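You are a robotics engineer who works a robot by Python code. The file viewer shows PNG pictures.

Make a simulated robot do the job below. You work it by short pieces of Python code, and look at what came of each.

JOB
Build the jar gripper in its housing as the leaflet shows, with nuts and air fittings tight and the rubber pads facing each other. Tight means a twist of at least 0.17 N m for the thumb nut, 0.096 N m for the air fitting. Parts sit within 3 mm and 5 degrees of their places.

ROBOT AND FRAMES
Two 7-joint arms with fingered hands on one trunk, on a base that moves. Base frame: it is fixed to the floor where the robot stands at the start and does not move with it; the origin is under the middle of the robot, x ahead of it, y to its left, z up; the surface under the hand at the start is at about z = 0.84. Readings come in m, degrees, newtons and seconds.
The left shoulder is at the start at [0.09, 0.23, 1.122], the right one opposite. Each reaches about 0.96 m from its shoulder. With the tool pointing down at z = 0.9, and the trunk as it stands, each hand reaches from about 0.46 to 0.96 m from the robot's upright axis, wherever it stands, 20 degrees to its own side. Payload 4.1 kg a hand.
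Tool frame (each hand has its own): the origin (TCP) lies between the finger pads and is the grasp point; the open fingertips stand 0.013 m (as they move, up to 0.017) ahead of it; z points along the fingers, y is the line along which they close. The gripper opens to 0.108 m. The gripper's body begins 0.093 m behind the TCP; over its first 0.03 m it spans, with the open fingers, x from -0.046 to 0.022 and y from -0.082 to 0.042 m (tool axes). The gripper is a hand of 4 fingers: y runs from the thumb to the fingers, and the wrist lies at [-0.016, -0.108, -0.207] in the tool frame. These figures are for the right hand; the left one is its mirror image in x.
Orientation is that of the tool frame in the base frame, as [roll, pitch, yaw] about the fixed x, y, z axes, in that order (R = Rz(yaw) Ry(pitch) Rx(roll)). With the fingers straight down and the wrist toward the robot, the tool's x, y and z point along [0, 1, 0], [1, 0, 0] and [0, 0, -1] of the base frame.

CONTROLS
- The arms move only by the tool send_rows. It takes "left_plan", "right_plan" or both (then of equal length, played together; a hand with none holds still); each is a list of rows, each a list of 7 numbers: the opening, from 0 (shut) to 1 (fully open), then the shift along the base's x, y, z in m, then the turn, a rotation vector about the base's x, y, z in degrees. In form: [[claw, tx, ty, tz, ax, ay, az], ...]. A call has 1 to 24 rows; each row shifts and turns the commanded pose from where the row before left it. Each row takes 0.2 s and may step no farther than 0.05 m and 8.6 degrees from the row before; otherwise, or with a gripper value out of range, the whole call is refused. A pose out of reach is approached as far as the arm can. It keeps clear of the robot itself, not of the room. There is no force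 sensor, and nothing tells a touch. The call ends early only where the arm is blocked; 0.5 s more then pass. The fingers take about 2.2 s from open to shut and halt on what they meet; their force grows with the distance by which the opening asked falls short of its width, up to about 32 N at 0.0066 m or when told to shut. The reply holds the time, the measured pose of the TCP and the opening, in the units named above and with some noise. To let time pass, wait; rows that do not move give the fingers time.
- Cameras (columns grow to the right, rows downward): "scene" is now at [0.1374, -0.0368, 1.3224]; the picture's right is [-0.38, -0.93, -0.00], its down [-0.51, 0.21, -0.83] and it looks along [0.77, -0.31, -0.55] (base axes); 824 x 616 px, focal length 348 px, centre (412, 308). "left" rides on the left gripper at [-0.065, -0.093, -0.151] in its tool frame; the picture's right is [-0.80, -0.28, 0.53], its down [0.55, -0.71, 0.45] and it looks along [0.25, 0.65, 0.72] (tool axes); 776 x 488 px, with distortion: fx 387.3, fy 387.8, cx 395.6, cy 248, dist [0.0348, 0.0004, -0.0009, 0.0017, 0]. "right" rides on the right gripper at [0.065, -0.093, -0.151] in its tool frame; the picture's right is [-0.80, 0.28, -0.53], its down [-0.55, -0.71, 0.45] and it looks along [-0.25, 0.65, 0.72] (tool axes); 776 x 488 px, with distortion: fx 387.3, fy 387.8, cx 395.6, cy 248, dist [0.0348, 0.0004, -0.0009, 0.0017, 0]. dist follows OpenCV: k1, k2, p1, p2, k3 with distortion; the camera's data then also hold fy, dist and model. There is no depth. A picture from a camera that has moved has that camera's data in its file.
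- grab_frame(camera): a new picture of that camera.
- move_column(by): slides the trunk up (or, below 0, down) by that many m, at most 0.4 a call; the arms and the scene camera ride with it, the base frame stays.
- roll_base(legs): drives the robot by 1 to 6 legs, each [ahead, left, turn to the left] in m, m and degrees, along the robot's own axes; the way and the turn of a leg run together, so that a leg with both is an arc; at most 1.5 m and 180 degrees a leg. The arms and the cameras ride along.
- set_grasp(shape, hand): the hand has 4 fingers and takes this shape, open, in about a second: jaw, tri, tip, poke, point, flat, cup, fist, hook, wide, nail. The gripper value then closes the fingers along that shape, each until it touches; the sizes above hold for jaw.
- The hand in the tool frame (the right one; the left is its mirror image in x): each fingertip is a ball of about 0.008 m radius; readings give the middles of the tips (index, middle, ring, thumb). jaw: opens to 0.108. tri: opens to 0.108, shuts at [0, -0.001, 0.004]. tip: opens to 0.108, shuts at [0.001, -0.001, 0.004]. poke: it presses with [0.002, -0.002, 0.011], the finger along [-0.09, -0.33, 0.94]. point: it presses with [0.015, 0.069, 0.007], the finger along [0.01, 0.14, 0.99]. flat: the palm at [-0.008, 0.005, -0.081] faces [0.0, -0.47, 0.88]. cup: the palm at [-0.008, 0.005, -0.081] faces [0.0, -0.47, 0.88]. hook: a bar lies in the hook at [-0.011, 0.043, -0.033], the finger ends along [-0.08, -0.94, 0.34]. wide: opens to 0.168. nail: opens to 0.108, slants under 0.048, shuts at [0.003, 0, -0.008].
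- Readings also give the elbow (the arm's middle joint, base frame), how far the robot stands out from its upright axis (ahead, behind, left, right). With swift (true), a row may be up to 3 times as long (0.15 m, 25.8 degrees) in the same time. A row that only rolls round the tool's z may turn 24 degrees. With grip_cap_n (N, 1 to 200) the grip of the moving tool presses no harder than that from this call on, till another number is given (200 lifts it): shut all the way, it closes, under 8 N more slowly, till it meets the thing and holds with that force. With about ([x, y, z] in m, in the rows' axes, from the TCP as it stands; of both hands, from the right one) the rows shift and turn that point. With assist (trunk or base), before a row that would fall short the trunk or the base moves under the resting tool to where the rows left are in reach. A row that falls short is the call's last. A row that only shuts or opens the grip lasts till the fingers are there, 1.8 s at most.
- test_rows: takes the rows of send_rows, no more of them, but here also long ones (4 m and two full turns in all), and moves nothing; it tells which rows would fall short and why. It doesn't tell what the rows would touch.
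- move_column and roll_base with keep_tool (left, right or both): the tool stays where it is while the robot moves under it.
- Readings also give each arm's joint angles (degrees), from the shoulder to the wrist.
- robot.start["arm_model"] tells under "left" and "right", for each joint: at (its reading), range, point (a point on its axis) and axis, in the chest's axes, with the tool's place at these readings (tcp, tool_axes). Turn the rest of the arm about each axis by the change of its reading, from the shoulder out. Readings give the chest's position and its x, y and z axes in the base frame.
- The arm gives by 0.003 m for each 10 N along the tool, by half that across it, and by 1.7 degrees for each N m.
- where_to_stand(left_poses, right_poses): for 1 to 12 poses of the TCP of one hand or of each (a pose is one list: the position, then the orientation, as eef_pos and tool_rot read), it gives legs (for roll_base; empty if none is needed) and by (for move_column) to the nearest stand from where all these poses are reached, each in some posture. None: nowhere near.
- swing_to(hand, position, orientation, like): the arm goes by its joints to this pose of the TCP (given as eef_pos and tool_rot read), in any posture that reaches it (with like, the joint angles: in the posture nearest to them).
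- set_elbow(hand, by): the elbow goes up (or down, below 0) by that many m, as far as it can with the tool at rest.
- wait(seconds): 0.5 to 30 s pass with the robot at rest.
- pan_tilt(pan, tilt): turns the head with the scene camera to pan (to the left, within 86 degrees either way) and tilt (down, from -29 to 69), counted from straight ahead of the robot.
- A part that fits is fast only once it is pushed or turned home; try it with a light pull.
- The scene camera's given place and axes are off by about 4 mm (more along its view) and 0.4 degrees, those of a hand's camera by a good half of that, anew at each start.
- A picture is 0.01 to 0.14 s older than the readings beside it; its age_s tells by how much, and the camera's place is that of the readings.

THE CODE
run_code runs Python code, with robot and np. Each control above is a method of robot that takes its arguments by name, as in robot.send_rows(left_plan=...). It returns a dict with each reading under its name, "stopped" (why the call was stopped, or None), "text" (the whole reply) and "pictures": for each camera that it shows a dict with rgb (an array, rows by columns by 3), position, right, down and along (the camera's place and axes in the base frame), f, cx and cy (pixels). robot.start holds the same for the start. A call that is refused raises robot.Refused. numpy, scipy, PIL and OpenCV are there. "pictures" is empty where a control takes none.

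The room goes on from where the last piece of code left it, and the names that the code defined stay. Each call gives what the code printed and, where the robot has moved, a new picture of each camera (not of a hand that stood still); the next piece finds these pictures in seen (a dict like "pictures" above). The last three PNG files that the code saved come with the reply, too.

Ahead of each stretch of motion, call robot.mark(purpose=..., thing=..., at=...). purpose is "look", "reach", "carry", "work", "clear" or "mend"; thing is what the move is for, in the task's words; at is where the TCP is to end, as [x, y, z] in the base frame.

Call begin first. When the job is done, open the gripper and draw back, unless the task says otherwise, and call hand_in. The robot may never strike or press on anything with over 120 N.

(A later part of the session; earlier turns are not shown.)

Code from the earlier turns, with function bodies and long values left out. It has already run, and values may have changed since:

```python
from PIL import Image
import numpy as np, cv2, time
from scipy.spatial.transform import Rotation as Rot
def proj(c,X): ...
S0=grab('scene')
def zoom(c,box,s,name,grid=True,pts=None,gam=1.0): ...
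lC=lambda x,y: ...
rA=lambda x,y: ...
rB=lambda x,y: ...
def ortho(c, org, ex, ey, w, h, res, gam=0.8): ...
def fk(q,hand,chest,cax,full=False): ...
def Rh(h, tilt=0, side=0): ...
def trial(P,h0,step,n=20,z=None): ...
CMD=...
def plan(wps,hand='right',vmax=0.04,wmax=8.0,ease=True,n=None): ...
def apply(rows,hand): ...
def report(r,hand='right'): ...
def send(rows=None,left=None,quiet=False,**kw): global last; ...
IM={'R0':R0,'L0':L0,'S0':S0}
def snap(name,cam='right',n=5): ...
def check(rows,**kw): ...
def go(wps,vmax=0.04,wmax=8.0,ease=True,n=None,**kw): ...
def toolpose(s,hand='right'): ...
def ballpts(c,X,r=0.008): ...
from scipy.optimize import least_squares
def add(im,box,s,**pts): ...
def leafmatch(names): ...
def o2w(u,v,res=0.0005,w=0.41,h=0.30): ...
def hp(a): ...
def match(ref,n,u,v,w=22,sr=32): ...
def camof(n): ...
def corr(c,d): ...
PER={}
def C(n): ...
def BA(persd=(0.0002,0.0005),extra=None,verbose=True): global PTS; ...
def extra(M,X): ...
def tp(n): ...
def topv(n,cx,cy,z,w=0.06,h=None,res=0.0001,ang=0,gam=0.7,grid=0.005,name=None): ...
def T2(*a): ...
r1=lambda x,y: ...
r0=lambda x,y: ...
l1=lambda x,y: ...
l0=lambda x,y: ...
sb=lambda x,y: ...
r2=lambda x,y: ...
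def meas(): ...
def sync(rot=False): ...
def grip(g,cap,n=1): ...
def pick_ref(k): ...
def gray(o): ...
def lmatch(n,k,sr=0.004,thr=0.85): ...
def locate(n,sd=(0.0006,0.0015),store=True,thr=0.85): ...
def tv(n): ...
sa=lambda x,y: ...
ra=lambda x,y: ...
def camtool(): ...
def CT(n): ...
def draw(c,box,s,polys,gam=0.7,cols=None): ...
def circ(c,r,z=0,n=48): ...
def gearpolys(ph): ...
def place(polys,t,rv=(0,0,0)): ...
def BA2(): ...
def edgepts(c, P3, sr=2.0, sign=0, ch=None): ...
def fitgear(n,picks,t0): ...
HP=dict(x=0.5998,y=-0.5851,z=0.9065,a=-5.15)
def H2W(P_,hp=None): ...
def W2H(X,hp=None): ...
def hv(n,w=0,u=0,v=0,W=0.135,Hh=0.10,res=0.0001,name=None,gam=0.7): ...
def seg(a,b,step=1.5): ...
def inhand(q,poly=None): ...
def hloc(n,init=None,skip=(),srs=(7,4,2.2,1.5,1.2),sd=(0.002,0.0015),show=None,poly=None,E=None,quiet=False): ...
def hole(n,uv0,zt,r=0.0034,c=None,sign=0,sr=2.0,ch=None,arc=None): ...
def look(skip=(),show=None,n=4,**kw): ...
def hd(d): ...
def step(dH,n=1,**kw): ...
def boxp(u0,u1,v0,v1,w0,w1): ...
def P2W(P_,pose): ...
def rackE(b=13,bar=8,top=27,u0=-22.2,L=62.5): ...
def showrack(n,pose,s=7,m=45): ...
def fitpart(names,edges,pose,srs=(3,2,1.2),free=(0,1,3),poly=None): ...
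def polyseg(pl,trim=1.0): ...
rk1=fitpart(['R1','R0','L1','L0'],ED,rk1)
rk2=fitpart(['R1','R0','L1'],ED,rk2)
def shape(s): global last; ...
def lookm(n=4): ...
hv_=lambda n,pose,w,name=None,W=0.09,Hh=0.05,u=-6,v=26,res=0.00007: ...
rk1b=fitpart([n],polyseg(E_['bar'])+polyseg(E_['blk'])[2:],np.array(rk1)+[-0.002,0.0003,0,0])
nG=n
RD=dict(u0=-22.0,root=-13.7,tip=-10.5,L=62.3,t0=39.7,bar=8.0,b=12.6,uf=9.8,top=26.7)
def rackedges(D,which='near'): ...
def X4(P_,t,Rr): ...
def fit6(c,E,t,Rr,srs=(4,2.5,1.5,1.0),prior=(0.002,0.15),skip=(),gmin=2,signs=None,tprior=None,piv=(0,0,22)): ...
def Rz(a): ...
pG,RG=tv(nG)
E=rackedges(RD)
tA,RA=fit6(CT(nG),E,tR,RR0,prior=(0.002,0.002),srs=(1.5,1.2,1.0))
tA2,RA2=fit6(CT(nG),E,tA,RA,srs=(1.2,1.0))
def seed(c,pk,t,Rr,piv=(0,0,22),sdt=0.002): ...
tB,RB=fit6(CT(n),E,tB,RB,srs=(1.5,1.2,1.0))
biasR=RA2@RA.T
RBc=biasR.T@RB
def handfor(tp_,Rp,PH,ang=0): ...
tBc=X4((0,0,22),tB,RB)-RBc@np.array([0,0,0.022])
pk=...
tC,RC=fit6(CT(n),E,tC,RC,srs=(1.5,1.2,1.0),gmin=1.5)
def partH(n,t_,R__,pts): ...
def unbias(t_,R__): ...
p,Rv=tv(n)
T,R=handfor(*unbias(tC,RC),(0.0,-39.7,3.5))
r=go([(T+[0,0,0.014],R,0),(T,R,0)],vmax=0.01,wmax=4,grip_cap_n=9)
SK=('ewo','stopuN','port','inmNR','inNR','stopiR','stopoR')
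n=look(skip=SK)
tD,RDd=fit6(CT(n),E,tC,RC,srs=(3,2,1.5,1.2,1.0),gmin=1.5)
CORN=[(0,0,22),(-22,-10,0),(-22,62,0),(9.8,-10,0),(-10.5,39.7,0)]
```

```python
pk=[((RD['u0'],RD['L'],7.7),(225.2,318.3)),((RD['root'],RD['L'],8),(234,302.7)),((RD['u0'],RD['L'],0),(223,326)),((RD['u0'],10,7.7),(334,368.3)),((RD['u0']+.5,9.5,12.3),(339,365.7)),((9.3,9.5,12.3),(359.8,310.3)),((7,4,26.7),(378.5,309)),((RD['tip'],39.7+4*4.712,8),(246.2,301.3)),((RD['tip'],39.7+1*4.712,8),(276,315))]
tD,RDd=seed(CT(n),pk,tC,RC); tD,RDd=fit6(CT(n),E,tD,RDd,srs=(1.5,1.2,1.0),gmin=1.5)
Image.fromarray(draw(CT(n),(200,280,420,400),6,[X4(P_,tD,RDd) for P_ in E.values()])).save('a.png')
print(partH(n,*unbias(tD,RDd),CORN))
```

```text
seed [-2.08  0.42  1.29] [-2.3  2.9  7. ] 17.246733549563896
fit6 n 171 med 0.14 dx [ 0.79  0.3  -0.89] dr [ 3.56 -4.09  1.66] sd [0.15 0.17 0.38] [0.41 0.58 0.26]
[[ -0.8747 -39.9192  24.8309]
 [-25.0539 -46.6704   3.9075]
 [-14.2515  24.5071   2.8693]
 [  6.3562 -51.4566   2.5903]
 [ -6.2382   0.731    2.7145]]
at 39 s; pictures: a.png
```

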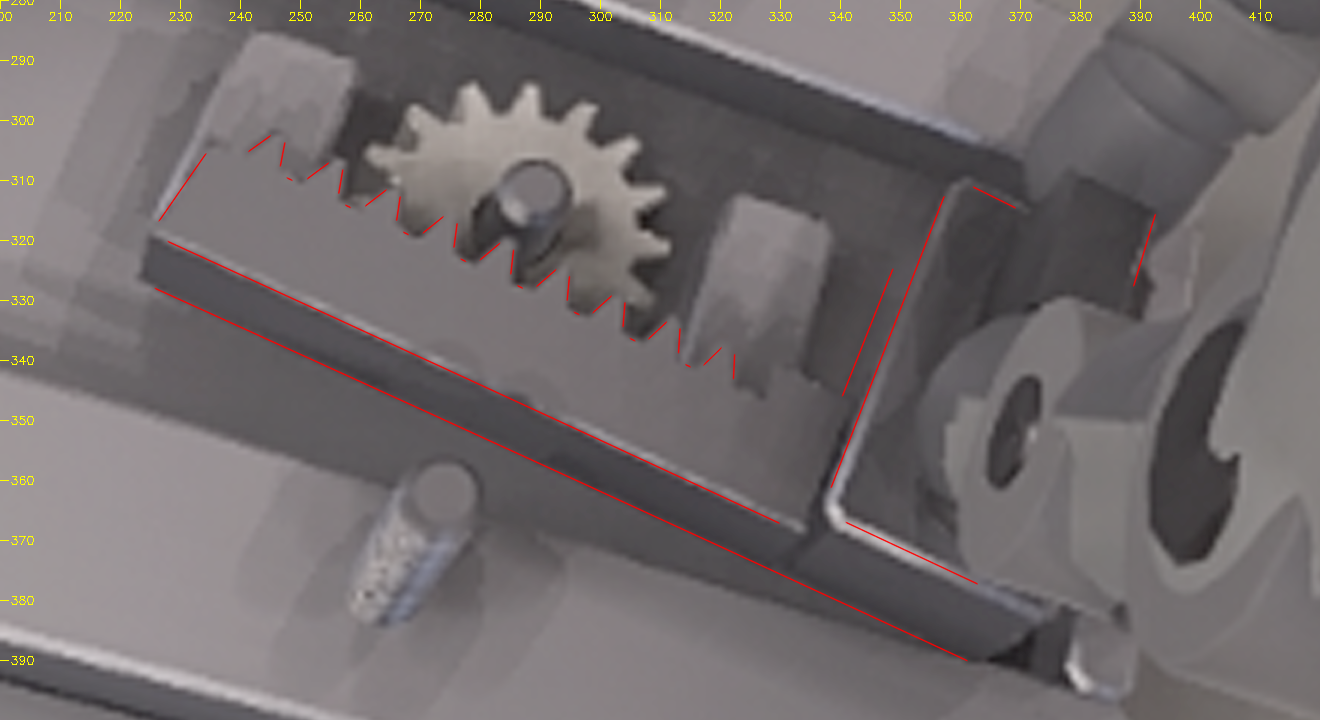

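```python
p,Rv=tv(n); CMD['right']['p']=p; CMD['right']['R']=Rv
T,R=handfor(*unbias(tD,RDd),(0.0,-39.7,2.2)); print(W2H(T),Rot.from_matrix(R).as_euler('xyz',degrees=True))
r=go([(T,R,0)],vmax=0.01,wmax=3.5); print(r['right_fingertips'])
n=look(skip=SK)
tE,RE=fit6(CT(n),E,tD,RDd,srs=(3,2,1.5,1.2,1.0),gmin=1.5)
Image.fromarray(draw(CT(n),(200,280,420,400),6,[X4(P_,tE,RE) for P_ in E.values()])).save('a.png')
print(partH(n,*unbias(tE,RE),CORN))
```

```text
[  1.7805 -41.9423  26.7149] [176.9454  -8.7633  85.0539]
t 40.4 stop None pos [ 0.6002 -0.6278  0.9336] err mm [ 2.4 -0.8  0.4] rot err [-0.1 -0.2  0.3] w 0.0078 q [35.4, 101.5, -43.2, 96.1, 99.5, -39.0, 16.5] elb [0.1378, -0.6122, 1.1762]
[[0.0012, 0.0123, 0.0049], [-0.0093, -0.0025, -0.0636], [-0.0273, -0.0048, -0.07], [0.0009, -0.013, 0.0025]]
R17 pts 265 med 0.11 tcp(H) [  2.79 -41.84  26.94] vis-raw [ 0.3   0.83 -0.19] vis-eef [-1.38  0.78 -0.16] rot [-0.03  0.01  0.08]
fit6 n 153 med 0.25 dx [ 2.1  -2.45 -6.08] dr [ 0.69 -4.01  4.05] sd [0.15 0.18 0.4 ] [0.38 0.41 0.2 ]
[[ -1.8314 -38.4571  30.558 ]
 [-24.9473 -48.2479   9.6344]
 [-20.0012  23.4348   5.0384]
 [  6.7698 -50.4725   9.0711]
 [-10.0631   0.4286   6.2582]]
at 40 s; pictures: scene, right, a.png
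```

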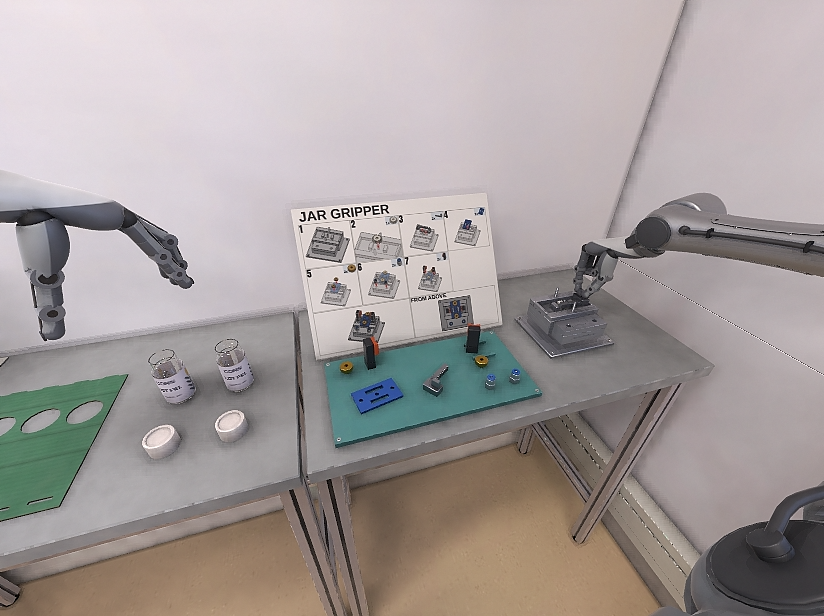

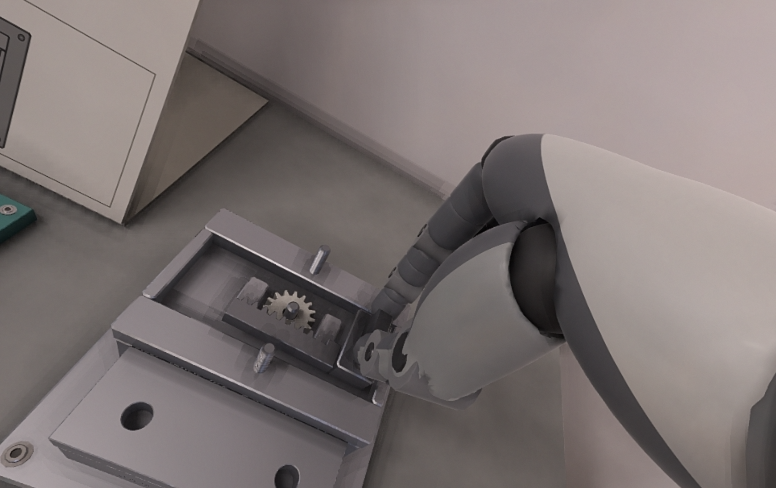

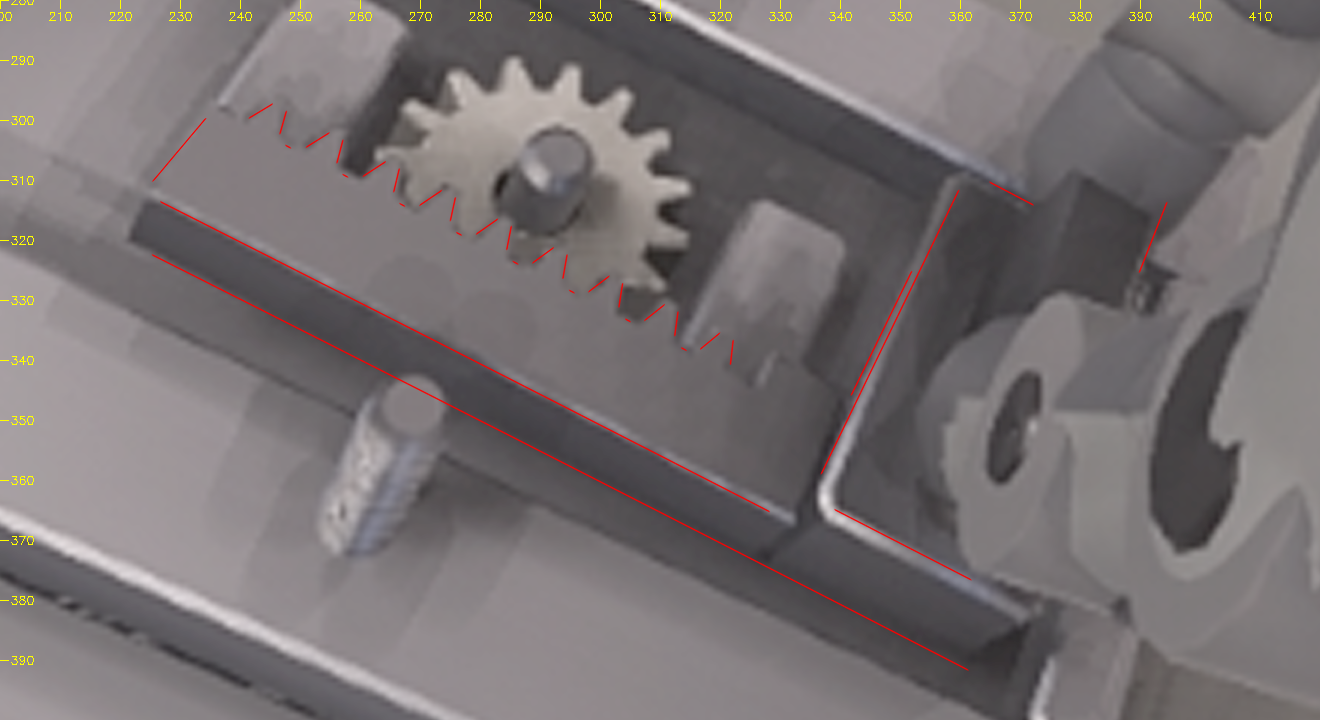

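```python
def edgescore(c,G,E,t,Rr,skip=()):
    tot=0
    for k,P_ in E.items():
        if any(k.startswith(s) for s in skip): continue
        q=proj(c,X4(P_,t,Rr)); d=q[-1]-q[0]; nr=np.array([d[1],-d[0]])/np.linalg.norm(d)
        q=q.astype(np.float32)[None]
        gx=cv2.remap(G[0],q[...,0],q[...,1],cv2.INTER_LINEAR);gy=cv2.remap(G[1],q[...,0],q[...,1],cv2.INTER_LINEAR)
        tot+=np.sqrt(np.abs(gx*nr[0]+gy*nr[1])).sum()
    return tot
def search6(c,E,t,Rr,piv=(0,0,22),N=1500,st=(0.0007,0.0007,0.0005),sr=(1.5,2.5,4),skip=()):
    g=cv2.GaussianBlur(c['rgb'].astype(np.float32).mean(2),(0,0),0.8); G=(cv2.Sobel(g,cv2.CV_32F,1,0),cv2.Sobel(g,cv2.CV_32F,0,1))
    pv=np.array(piv)*1e-3;t0=t+Rr@pv; sc=np.r_[st,np.radians(sr)]; rng=np.random.default_rng(0)
    def pose(x): Rn=Rot.from_rotvec(x[3:]).as_matrix()@Rr; return t0+x[:3]-Rn@pv,Rn
    f=lambda x:edgescore(c,G,E,*pose(x),skip)-4*((x/sc)**2).sum()
    X=rng.normal(size=(N,6))*sc; X[0]=0; S=np.array([f(x) for x in X])
    for k in (0.4,0.2,0.1):
        top=X[np.argsort(-S)[:10]]; X=np.vstack([top,np.repeat(top,40,0)+rng.normal(size=(400,6))*sc*k]); S=np.array([f(x) for x in X])
    x=X[S.argmax()]; print('search',(x[:3]*1e3).round(2),np.degrees(x[3:]).round(1),S.max().round(0)); return pose(x)
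tE,RE=search6(CT(n),E,tD,RDd,skip=('blkLb',)); tE,RE=fit6(CT(n),E,tE,RE,srs=(1.2,1.0),gmin=1.5,prior=(0.0005,0.1),skip=('blkLb',))
Image.fromarray(draw(CT(n),(200,280,420,400),6,[X4(P_,tE,RE) for P_ in E.values()])).save('a.png')
print(partH(n,*unbias(tE,RE),CORN), X4((0,0,22),tE,RE))
```

```text
search [ 0.2  -0.53  0.36] [-0.5  2.6  1.9] 1391.0
fit6 n 159 med 0.23 dx [-0.14  0.05 -0.74] dr [ 0.67  1.57 -0.92] sd [0.12 0.14 0.29] [0.44 0.62 0.27]
[[  0.5576 -39.5939  24.7641]
 [-21.5267 -47.8145   2.1211]
 [-21.1412  23.9851   7.476 ]
 [ 10.2729 -47.9809   2.0637]
 [ -9.7608   1.687    5.7967]] [ 0.002  -0.0018  0.0027]
at 40 s; pictures: a.png
```

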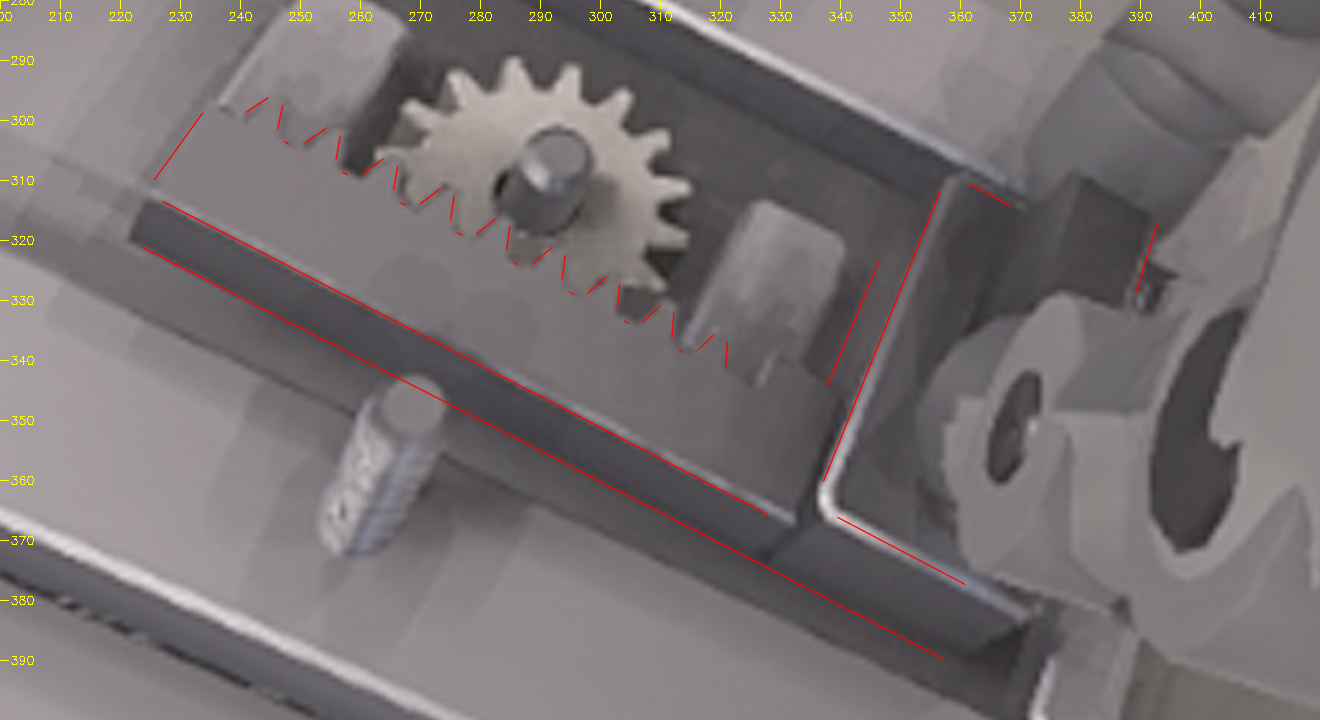

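```python
NOPOLY=np.array([(0,0),(1,0),(0,1)],np.float32)
def sloc(name,nshots=3):
    snap(name,'scene',nshots); PER.pop(name,None); base=C(name)
    # register to S0 on the housing's base and the mat (small image shift)
    ks=['mat_nr','h_nl','h_nr','port1','port2','h_fl','mat_fr']; ob=[];X=[]
    g0=gray(S0['rgb']);g1=gray(IM[name]['rgb'])
    for k in ks:
        q0=proj(C('S0'),PTS[k]);q1=proj(base,PTS[k])
        T_=cv2.warpAffine(g0,np.array([[5,0,-(q0[0]-5)*5],[0,5,-(q0[1]-5)*5]],float),(51,51),flags=cv2.INTER_CUBIC)
        W_=cv2.warpAffine(g1,np.array([[5,0,-(q1[0]-8)*5],[0,5,-(q1[1]-8)*5]],float),(81,81),flags=cv2.INTER_CUBIC)
        m=cv2.matchTemplate(W_,T_,cv2.TM_CCOEFF_NORMED); j,i=np.unravel_index(m.argmax(),m.shape)
        if m.max()>0.8: ob.append(q1+np.array([i-15,j-15])/5); X.append(PTS[k])
    X=np.array(X);ob=np.array(ob)
    s=least_squares(lambda d:np.r_[((proj(corr(base,d),X)-ob)/0.2).ravel(),d/np.repeat((0.001,0.001),3)],np.zeros(6),loss='soft_l1',x_scale=1e-3); PER[name]=s.x
    print(name,len(X),(proj(C(name),X)-ob).std().round(2)); return name
sn=sloc('S17'); p,Rv=tv(n)
def rackpolys(t_,R__): return [X4(P_,t_,R__) for P_ in boxp(-22,9.8,-10,10,0,13)+boxp(-22,-10.5,10,62.3,0,8)]
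tu,Ru=unbias(tE,RE)
Image.fromarray(np.vstack([draw(C(sn),(540,275,610,320),16,[P_@Rv.T+p for P_ in rackpolys(tu,Ru)],gam=0.8),zoom(C(sn),(540,275,610,320),16,None,gam=0.8)])).save('a.png')
```

```text
S17 3 0.15
at 40 s; pictures: a.png
```

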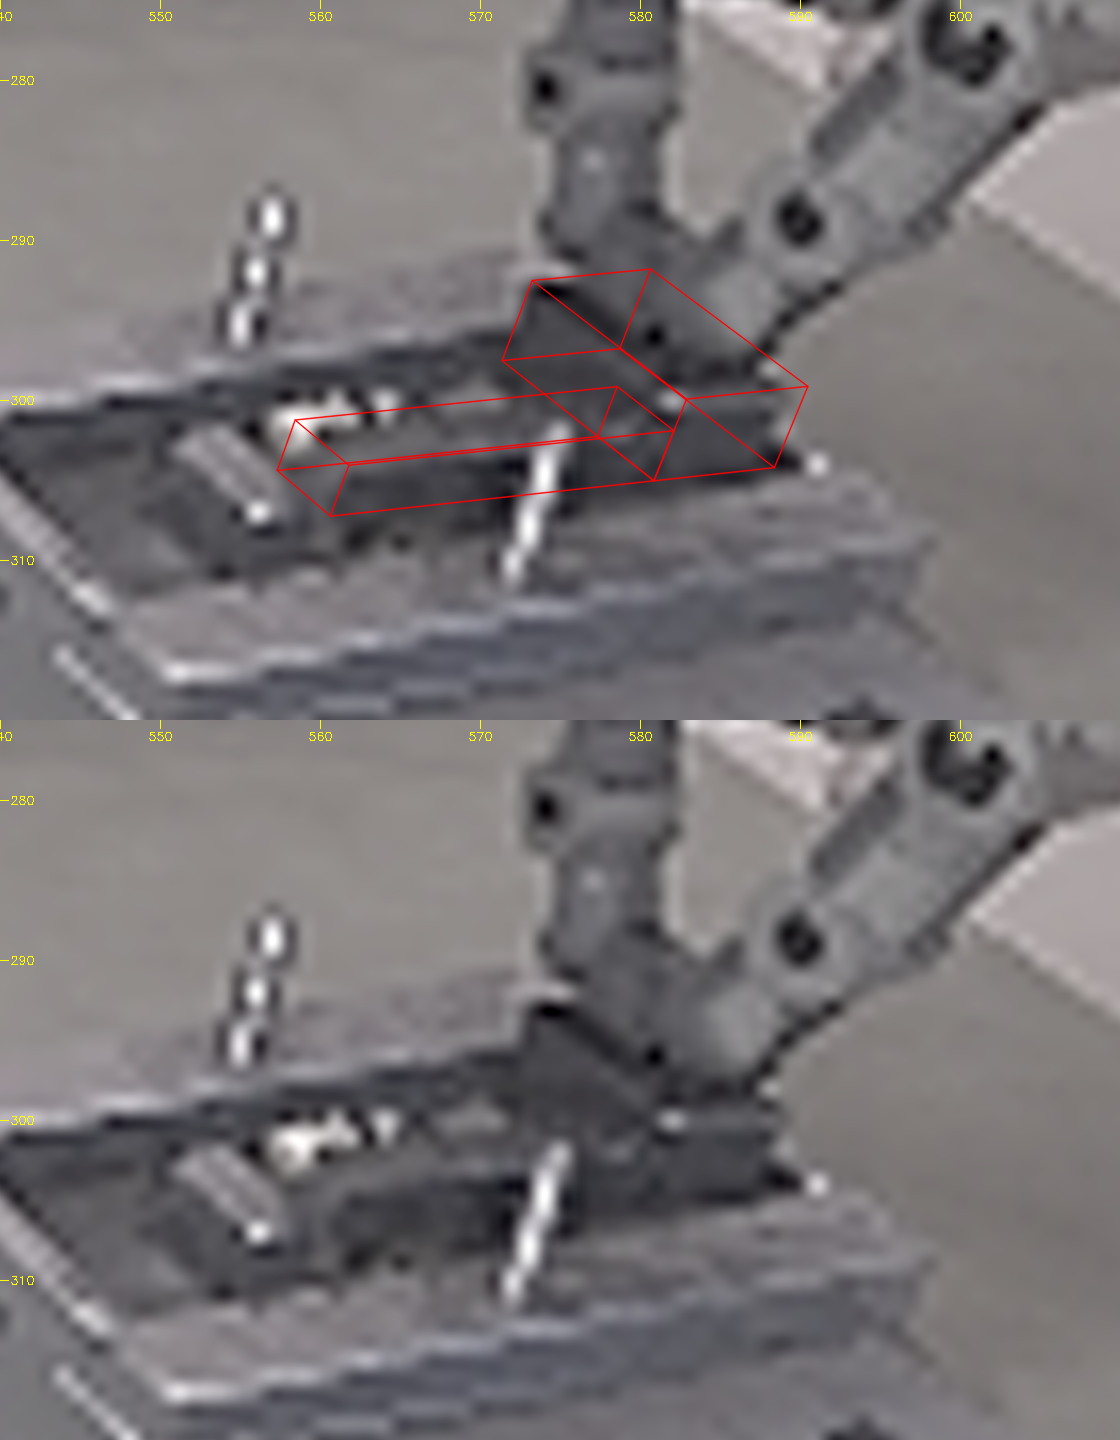

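```python
Ry=Rot.from_euler('y',-1.7,degrees=True).as_matrix(); pv=X4((0,0,22),tE,RE); R2_=Ry@RE
tF,RF=fit6(CT(n),E,pv-R2_@[0,0,0.022],R2_,srs=(2,1.5,1.2,1.0),gmin=1.5,prior=(0.0005,[0.03,0.002,0.1]),skip=('blkLb',))
print(partH(n,*unbias(tF,RF),CORN))
p,Rv=tv(n); CMD['right']['p']=p; CMD['right']['R']=Rv
T,R=handfor(*unbias(tF,RF),(0.0,-39.7,0.8)); print(W2H(T),Rot.from_matrix(R).as_euler('xyz',degrees=True))
r=go([(T,R,0)],vmax=0.01,wmax=2); print(r['right_fingertips'])
n=look(skip=SK)
tG_,RG_=search6(CT(n),E,tF,RF,skip=('blkLb',),sr=(1,1,2),N=600); tG_,RG_=fit6(CT(n),E,tG_,RG_,srs=(1.2,1.0),gmin=1.5,prior=(0.0005,0.01),skip=('blkLb',))
Image.fromarray(draw(CT(n),(200,270,420,400),6,[X4(P_,tG_,RG_) for P_ in E.values()])).save('a.png')
print(partH(n,*unbias(tG_,RG_),CORN)); hv(n,w=8,u=-8,v=-12,W=0.1,Hh=0.05,res=0.00007,name='b.png');
```

```text
fit6 n 158 med 0.18 dx [ 0.37  0.11 -0.58] dr [1.3  0.01 0.51] sd [0.06 0.11 0.23] [0.33 0.11 0.11]
[[  0.621  -39.3227  25.4065]
 [-22.0622 -48.0155   3.5454]
 [-21.0344  23.9028   6.8168]
 [  9.7246 -48.4327   2.7311]
 [ -9.8575   1.4772   5.5091]]
[  2.1616 -42.1168  24.5022] [175.3074  -6.1299  86.3084]
t 41.3 stop None pos [ 0.5998 -0.6276  0.9336] err mm [ 1.6 -0.4  2.6] rot err [ 0.4  0.3 -0.3] w 0.0081 q [34.8, 102.2, -43.7, 98.0, 95.9, -37.1, 18.4] elb [0.1316, -0.6103, 1.1818]
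[[0.0012, 0.0123, 0.0049], [-0.0093, -0.0025, -0.0636], [-0.0273, -0.0048, -0.07], [0.0009, -0.013, 0.0025]]
R18 pts 269 med 0.1 tcp(H) [  2.33 -41.6   26.94] vis-raw [0.21 0.99 0.81] vis-eef [-1.41  0.86 -0.16] rot [-0.02  0.02  0.1 ]
search [ 0.23 -0.01 -0.46] [-0.2  1.1  0.5] 1272.0
fit6 n 147 med 0.21 dx [-0.03  0.04 -0.22] dr [-0.34  0.22 -0.33] sd [0.09 0.12 0.26] [0.32 0.4  0.19]
[[  0.1649 -39.0405  25.9645]
 [-21.8411 -48.2135   3.6131]
 [-21.3566  23.7512   5.8144]
 [  9.958  -48.4301   3.6941]
 [-10.007    1.3838   5.1619]]
at 41 s; pictures: scene, a.png, b.png
```

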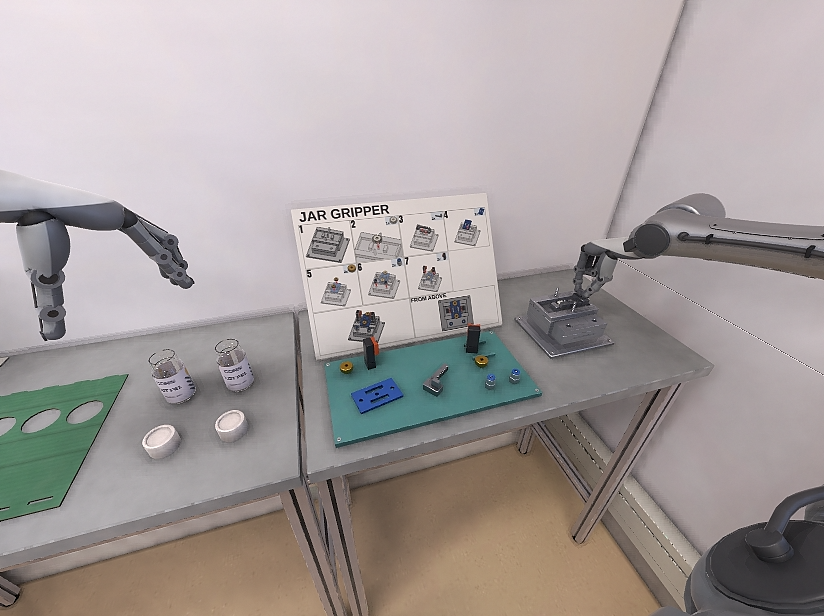

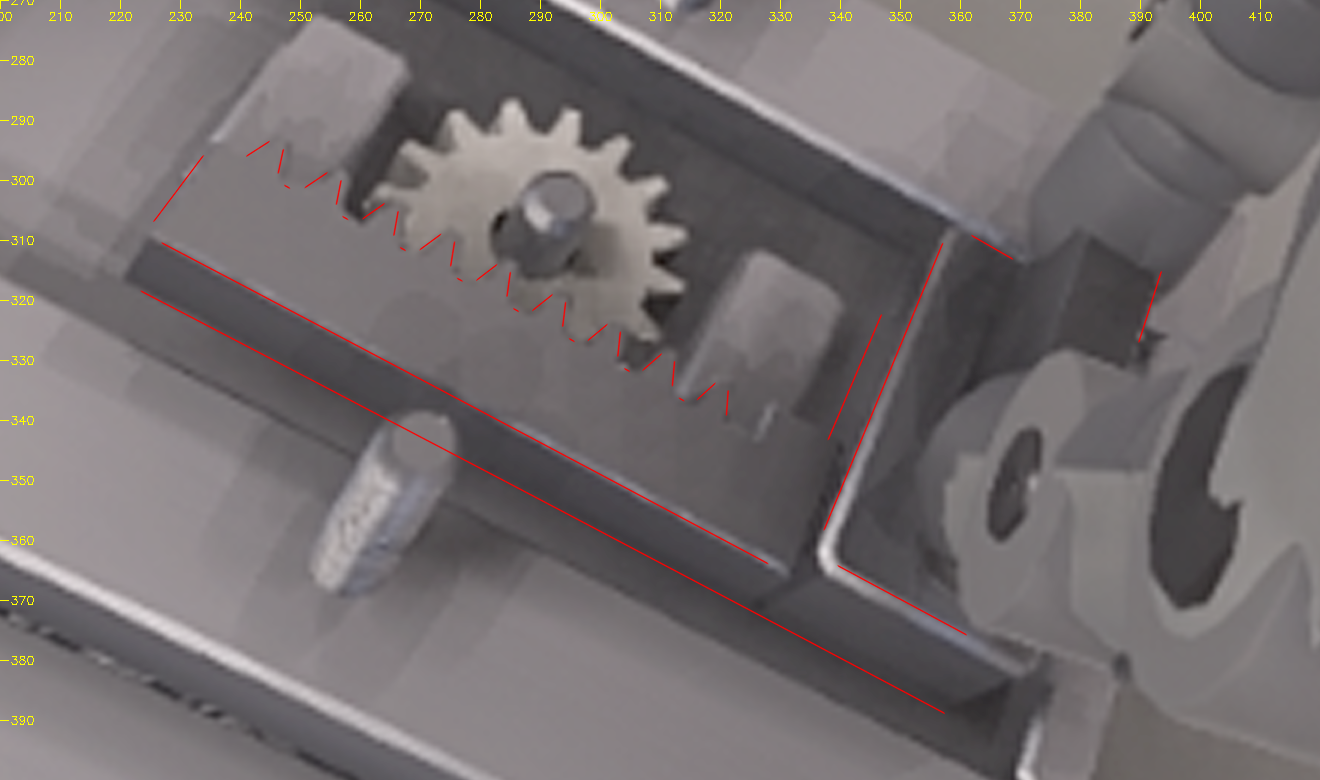

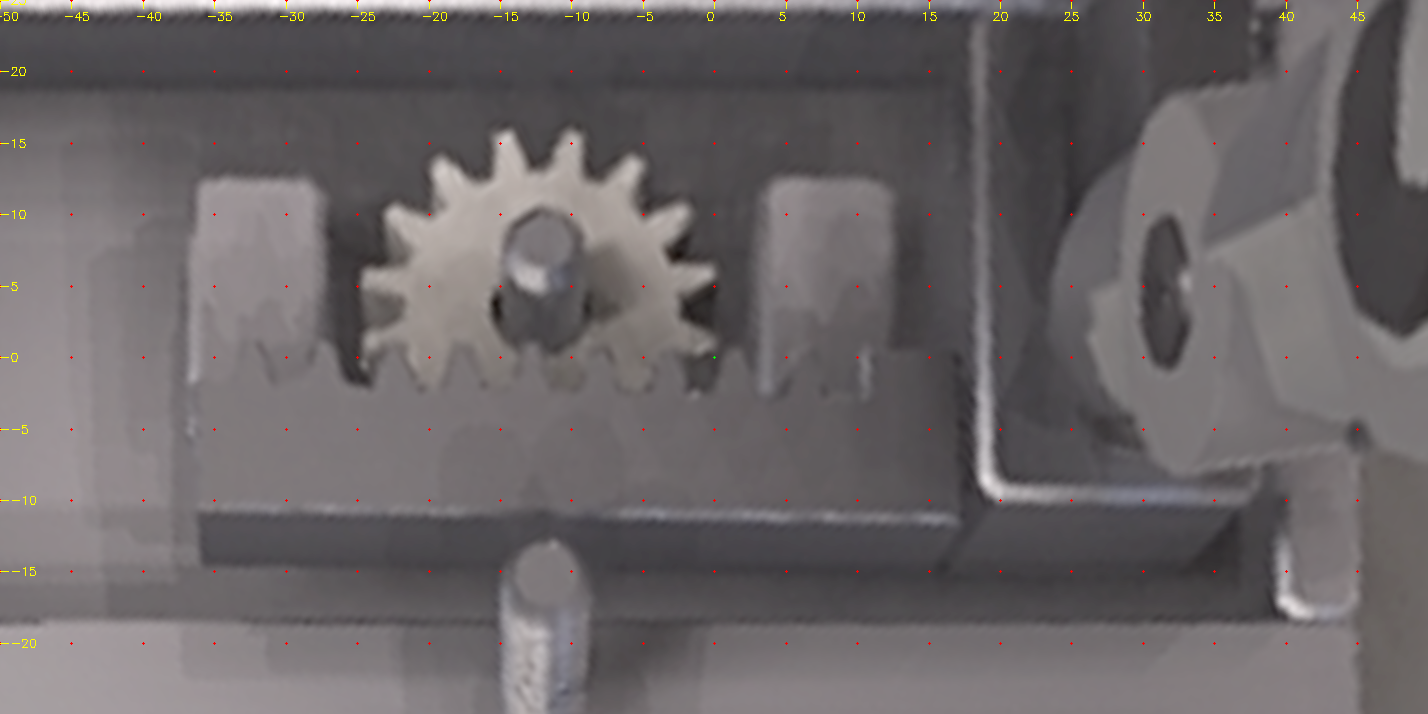

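```python
p,Rv=tv(n); CMD['right']['p']=p
step((-0.3,-0.7,-4.5),n=3)
def rackcheck(t_,R__,name='a.png',box=(200,270,420,400),E_=None,skip=('blkLb',),sk=None,ang=None):
    global n
    n=look(skip=sk or SK); E_=E_ or E
    a,b=search6(CT(n),E_,t_,R__,skip=skip,sr=(1,1,2),N=600); a,b=fit6(CT(n),E_,a,b,srs=(1.2,1.0),gmin=1.5,prior=(0.0005,0.01),skip=skip)
    Image.fromarray(draw(CT(n),box,6,[X4(P_,a,b) for P_ in E_.values()])).save(name)
    print(partH(n,*unbias(a,b),CORN),X4((0,0,22),a,b)); return a,b
tG_,RG_=rackcheck(tG_,RG_); hv(n,w=4,u=-8,v=-12,W=0.1,Hh=0.05,res=0.00007,name='b.png');
```

```text
t 42.4 stop None pos [ 0.5981 -0.6282  0.9318] err mm [ 0.1 -0.8  2.9] rot err [ 0.4  0.3 -0.3] w 0.0088 q [34.6, 102.2, -43.8, 97.8, 96.0, -36.8, 18.2] elb [0.1316, -0.6103, 1.1818]
R19 pts 280 med 0.11 tcp(H) [  1.8  -43.25  25.22] vis-raw [ 0.03 -0.    0.35] vis-eef [-0.39 -0.13 -0.08] rot [-0.02  0.02  0.05]
search [-0.8  -0.93 -0.58] [-0.4  1.   3.3] 1233.0
fit6 n 114 med 0.32 dx [-0.08  0.06  0.1 ] dr [-0.35  0.18 -0.05] sd [0.1  0.13 0.3 ] [0.44 0.41 0.23]
[[ -1.2407 -41.6047  24.496 ]
 [-23.5265 -48.9151   1.7386]
 [-19.027   22.8221   5.926 ]
 [  8.2085 -50.9237   2.0481]
 [ -8.9441  -0.1229   4.741 ]] [ 0.0017 -0.0025  0.0009]
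at 42 s; pictures: scene, a.png, b.png
```

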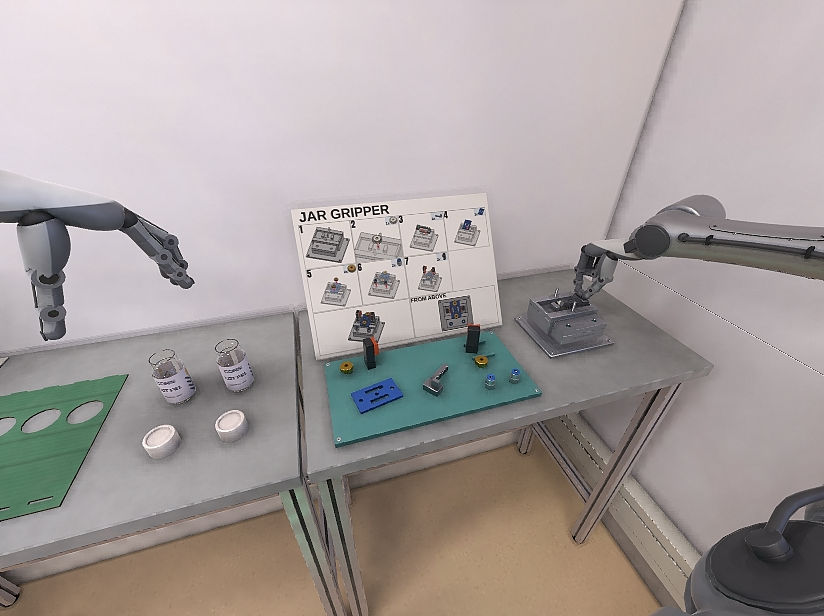

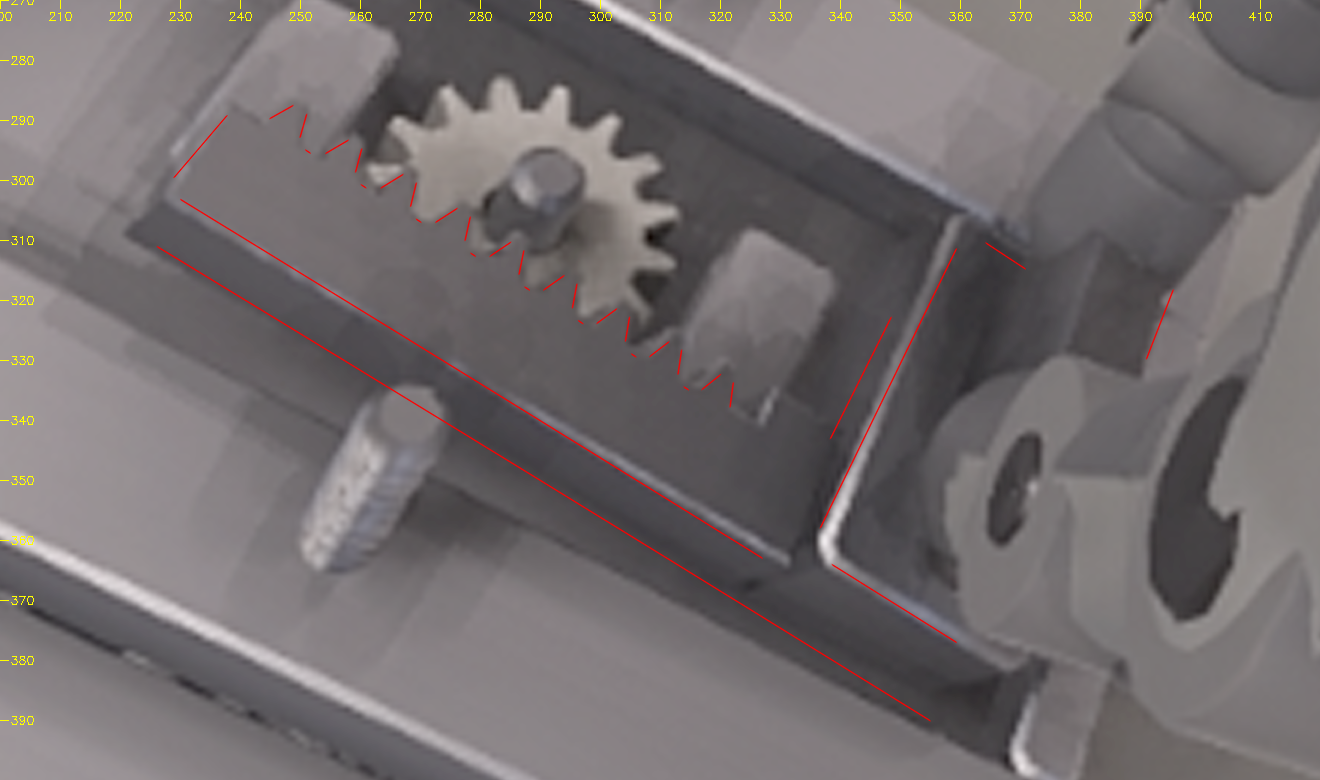

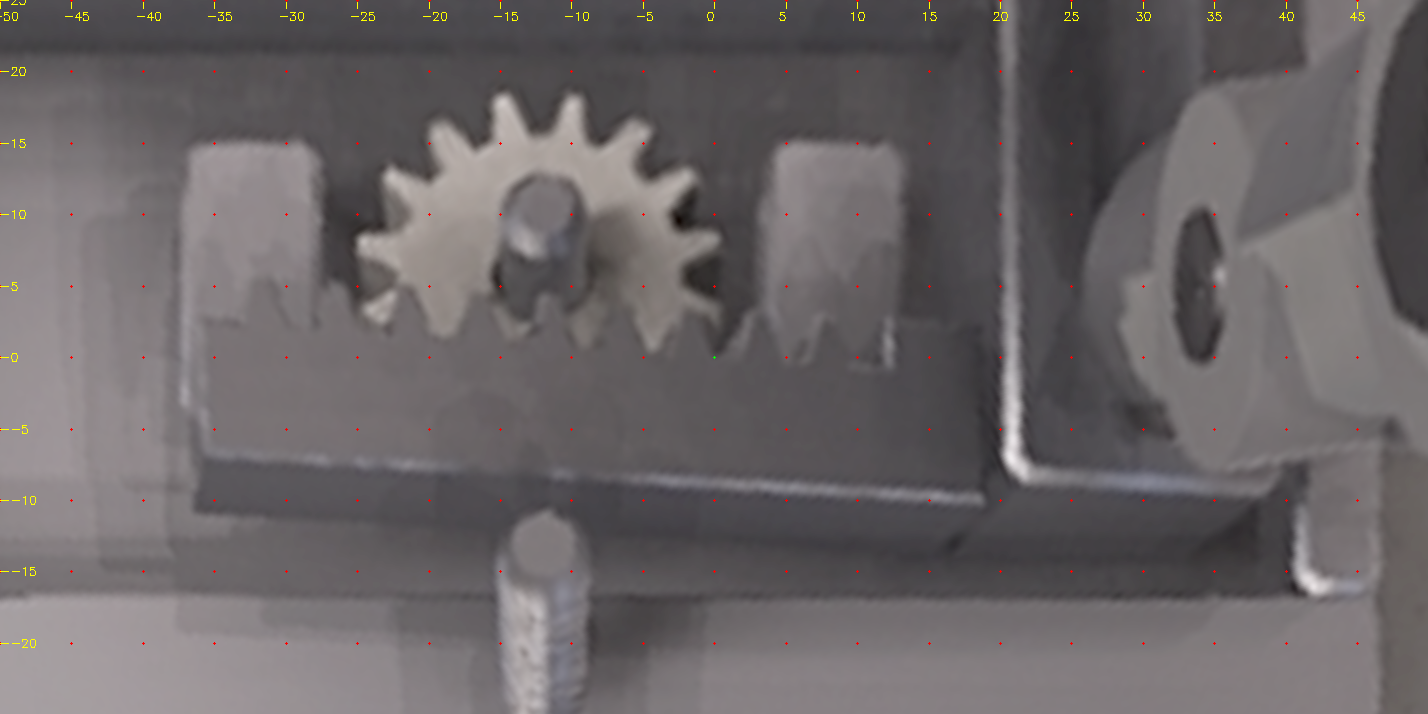

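```python
def rackedges(D):
    u0=D['u0'];bar=D['bar'];b=D['b']; E={}; pt=D['pitch']
    E['backtop']=np.c_[np.full(33,u0),np.linspace(12,61,33),np.full(33,bar-0.3)]
    E['backbot']=np.c_[np.full(40,u0),np.linspace(-7,61,40),np.full(40,D['bot'])]
    E['end']=np.c_[np.linspace(u0+1,D['root']-1,8),np.full(8,D['L']),np.full(8,bar)]
    for k in range(-4,5):
        v=D['t0']+pt*k; s=np.linspace(0.2,0.8,3)
        for sg in(-1,1): E['tooth%d_%d'%(k,sg)]=np.c_[D['root']+s*3.2,v+sg*(D['tw']-s*1.15),np.full(3,bar)]
        if k<4: E['gap%d'%k]=np.c_[np.full(2,D['root']),v+pt/2+np.array([-0.2,0.2]),np.full(2,bar)]
    E['blkL']=np.c_[np.linspace(u0+2,D['uf']-2,20),np.full(20,D['hl']),np.full(20,b-0.4)]
    E['blkR']=np.c_[np.linspace(u0+2,-2,12),np.full(12,-D['hl']),np.full(12,b-0.4)]
    E['blkB']=np.c_[np.full(10,u0),np.linspace(-3,8,10),np.full(10,b-0.4)]
    E['blkF']=np.c_[np.full(5,D['uf']),np.linspace(4,8,5),np.full(5,b-0.2)]
    E['tenR']=np.c_[np.linspace(-5,5,6),np.full(6,-4.),np.full(6,D['top'])]
    E['tenL']=np.c_[np.linspace(-5,5,6),np.full(6,4.),np.full(6,D['top'])]
    E['tenF']=np.c_[np.full(4,7.),np.linspace(-2.5,2.5,4),np.full(4,D['top'])]
    E['tenB']=np.c_[np.full(4,-7.),np.linspace(-2.5,2.5,4),np.full(4,D['top'])]
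    return E
RD2=dict(RD,pitch=4.712,bot=0.2,tw=1.5,hl=10.)
kk=['u0','root','L','t0','bar','b','uf','top','pitch','bot','tw','hl']
views=[('R1',0),('R0',0),('L0',0),('L1',0),('R12',0),('R1',1),('L1',1),('R13',2)]
poses=[np.array(rk1),np.array(rk2),np.array(rk1b)]
x=np.r_[[RD2[k] for k in kk],np.zeros(9),np.zeros(6)]
def unpack(x):
    D=dict(RD2,**dict(zip(kk,x[:12]))); ps=[poses[i]+np.array([x[12+3*i]*1e-3,x[13+3*i]*1e-3,0,x[14+3*i]]) for i in range(3)]
    return D,ps,{'R12':x[21:24]*1e-3,'R13':x[24:27]*1e-3}
x0=x.copy()
for sr in (1.5,1.2,1.0):
    D,ps,dc=unpack(x); EE=rackedges(D); DAT=[]
    for nme,i in views:
        c=C(nme)
        for k,P_ in EE.items():
            if k=='backbot' and (i==1 and nme=='R1' or nme=='L0'): continue
            if nme[0]=='L' and (k.startswith('tooth') or k.startswith('gap')) and nme=='L1': continue
            if i==1 and (k.startswith('gap')): continue
            W=P2W(P_,ps[i])-dc.get(nme,0); q0=proj(c,W); q,nr,g=edgepts(c,W,sr); ok=(q0[:,0]>4)&(q0[:,0]<771)&(q0[:,1]>4)&(q0[:,1]<483)&(g>3)&(np.linalg.norm(q-q0,axis=1)<sr-.05)
            if nme=='R13' and k in('blkR','tenB','tenL'): ok[:]=False
            if ok.any(): DAT.append((nme,c,i,k,ok,q[ok],nr[ok]))
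    def f(x):
        D,ps,dc=unpack(x); EE=rackedges(D)
        return np.concatenate([((proj(c,P2W(EE[k][ok],ps[i])-dc.get(nme,0))-q)*nr).sum(1)/0.4 for nme,c,i,k,ok,q,nr in DAT]+[(x-x0)[:12]/2,x[21:]/0.4])
    s=least_squares(f,x,loss='soft_l1'); x=s.x
D,ps,dc=unpack(x); print({k:round(float(D[k]),2) for k in kk},ps,dc,np.median(np.abs(s.fun))*0.4)
```

```text
{'u0': -21.61, 'root': -13.3, 'L': 62.75, 't0': 39.98, 'bar': 9.14, 'b': 12.87, 'uf': 10.38, 'top': 27.27, 'pitch': 4.72, 'bot': 0.01, 'tw': 1.48, 'hl': 9.94} [array([ 0.6146, -0.3062,  0.851 , -7.5259]), array([   0.5181,   -0.2376,    0.851 , -149.0776]), array([ 0.6127, -0.3059,  0.851 , -7.8216])] {'R12': array([0.0001, 0.0002, 0.0001]), 'R13': array([ 0.    , -0.    , -0.0002])} 0.17249306309635354
at 42 s; pictures: none, as the robot has not moved
```

```python
RD=dict(D); RD['bot']=0.0; RD['tip']=RD['root']+3.2; rk2=ps[1]; rk1b=ps[2]
E={k:v for k,v in rackedges(RD).items() if k not in('blkR','tenB','tenL')}
tR=RG.T@(np.array(rk1b[:3])-pG); RR0=RG.T@Rz(rk1b[3]); print('R13 mat-based pinch',X4((0,0,22),tR,RR0))
tA2,RA2=fit6(CT(nG),E,tR,RR0,srs=(1.2,1.0)); biasR=np.eye(3)
CORN=[(0,0,22),(RD['u0'],-10,0),(RD['u0'],62,0),(RD['tip'],14,0),(RD['tip'],40,0)]
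res={}
for nme,(a,b) in dict(R16=(tD,RDd),R17=(tF,RF),R18=(tF,RF),R19=(tG_,RG_)).items():
    a=a+(tR-tA)
    a,b=search6(CT(nme),E,a,b,sr=(1.5,3,3),N=1500,st=(0.0008,)*3); a,b=fit6(CT(nme),E,a,b,srs=(1.2,1.0),gmin=1.5,prior=(0.001,0.1)); res[nme]=(a,b)
    print(nme,X4((0,0,22),a,b)); print(partH(nme,a,b,CORN))
Image.fromarray(np.vstack([draw(CT(k),(200,280,420,395),6,[X4(P_,*res[k]) for P_ in E.values()]) for k in('R18','R19')])).save('a.png')
```

```text
R13 mat-based pinch [ 0.0012 -0.0018  0.0053]
fit6 n 190 med 0.12 dx [ 0.14 -0.29 -0.62] dr [-0.8  -0.95  0.35] sd [0.1  0.13 0.27] [0.29 0.71 0.3 ]
search [-0.28 -0.31  0.54] [-1.9 -0.1 -0.1] 1620.0
fit6 n 179 med 0.13 dx [-0.28  0.08  0.31] dr [-1.69  1.38 -0.94] sd [0.14 0.16 0.35] [0.29 0.64 0.26]
R16 [ 0.0011 -0.0013  0.0057]
[[ -0.3137 -40.3574  21.7526]
 [-23.3311 -47.317    0.0134]
 [-13.7032  24.0364   0.0965]
 [ -8.7156 -25.0714  -0.1031]
 [ -5.2389   0.6951  -0.0731]]
search [-0.32 -0.42  0.72] [-3.   0.6 -0.4] 1427.0
fit6 n 160 med 0.15 dx [-0.23 -0.18 -0.37] dr [-1.21  1.67 -0.76] sd [0.13 0.14 0.33] [0.33 0.69 0.28]
R17 [ 0.0015 -0.0021  0.0043]
[[  0.9594 -39.6957  22.8263]
 [-20.2785 -48.0504  -0.1949]
 [-20.7117  23.7282   5.4311]
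 [ -8.9138 -24.0676   1.8452]
 [ -9.0702   1.8524   3.8768]]
search [-0.05 -0.78 -0.65] [-1.8  1.6  0.5] 1311.0
fit6 n 158 med 0.13 dx [-0.42  0.2   0.41] dr [-3.    3.37 -1.84] sd [0.11 0.13 0.3 ] [0.38 0.74 0.3 ]
R18 [ 0.0016 -0.0021  0.0037]
[[  0.5311 -39.6187  23.3025]
 [-19.878  -48.1105  -0.4079]
 [-21.6203  23.6024   5.7746]
 [ -8.962  -23.9707   2.1614]
 [ -9.5912   1.9256   4.394 ]]
search [-0.13 -0.22  0.03] [-2.4  0.8 -1. ] 1303.0
fit6 n 149 med 0.19 dx [-0.19  0.45  0.35] dr [-2.14  1.64 -1.5 ] sd [0.12 0.15 0.33] [0.4  0.74 0.32]
R19 [ 0.0011 -0.0021  0.0031]
[[ -0.0531 -41.8556  22.0617]
 [-20.5189 -49.3277  -1.9413]
 [-19.4432  22.3455   4.8261]
 [ -8.6699 -25.6691   0.9507]
 [ -8.2814   0.2128   3.3945]]
at 42 s; pictures: a.png
```

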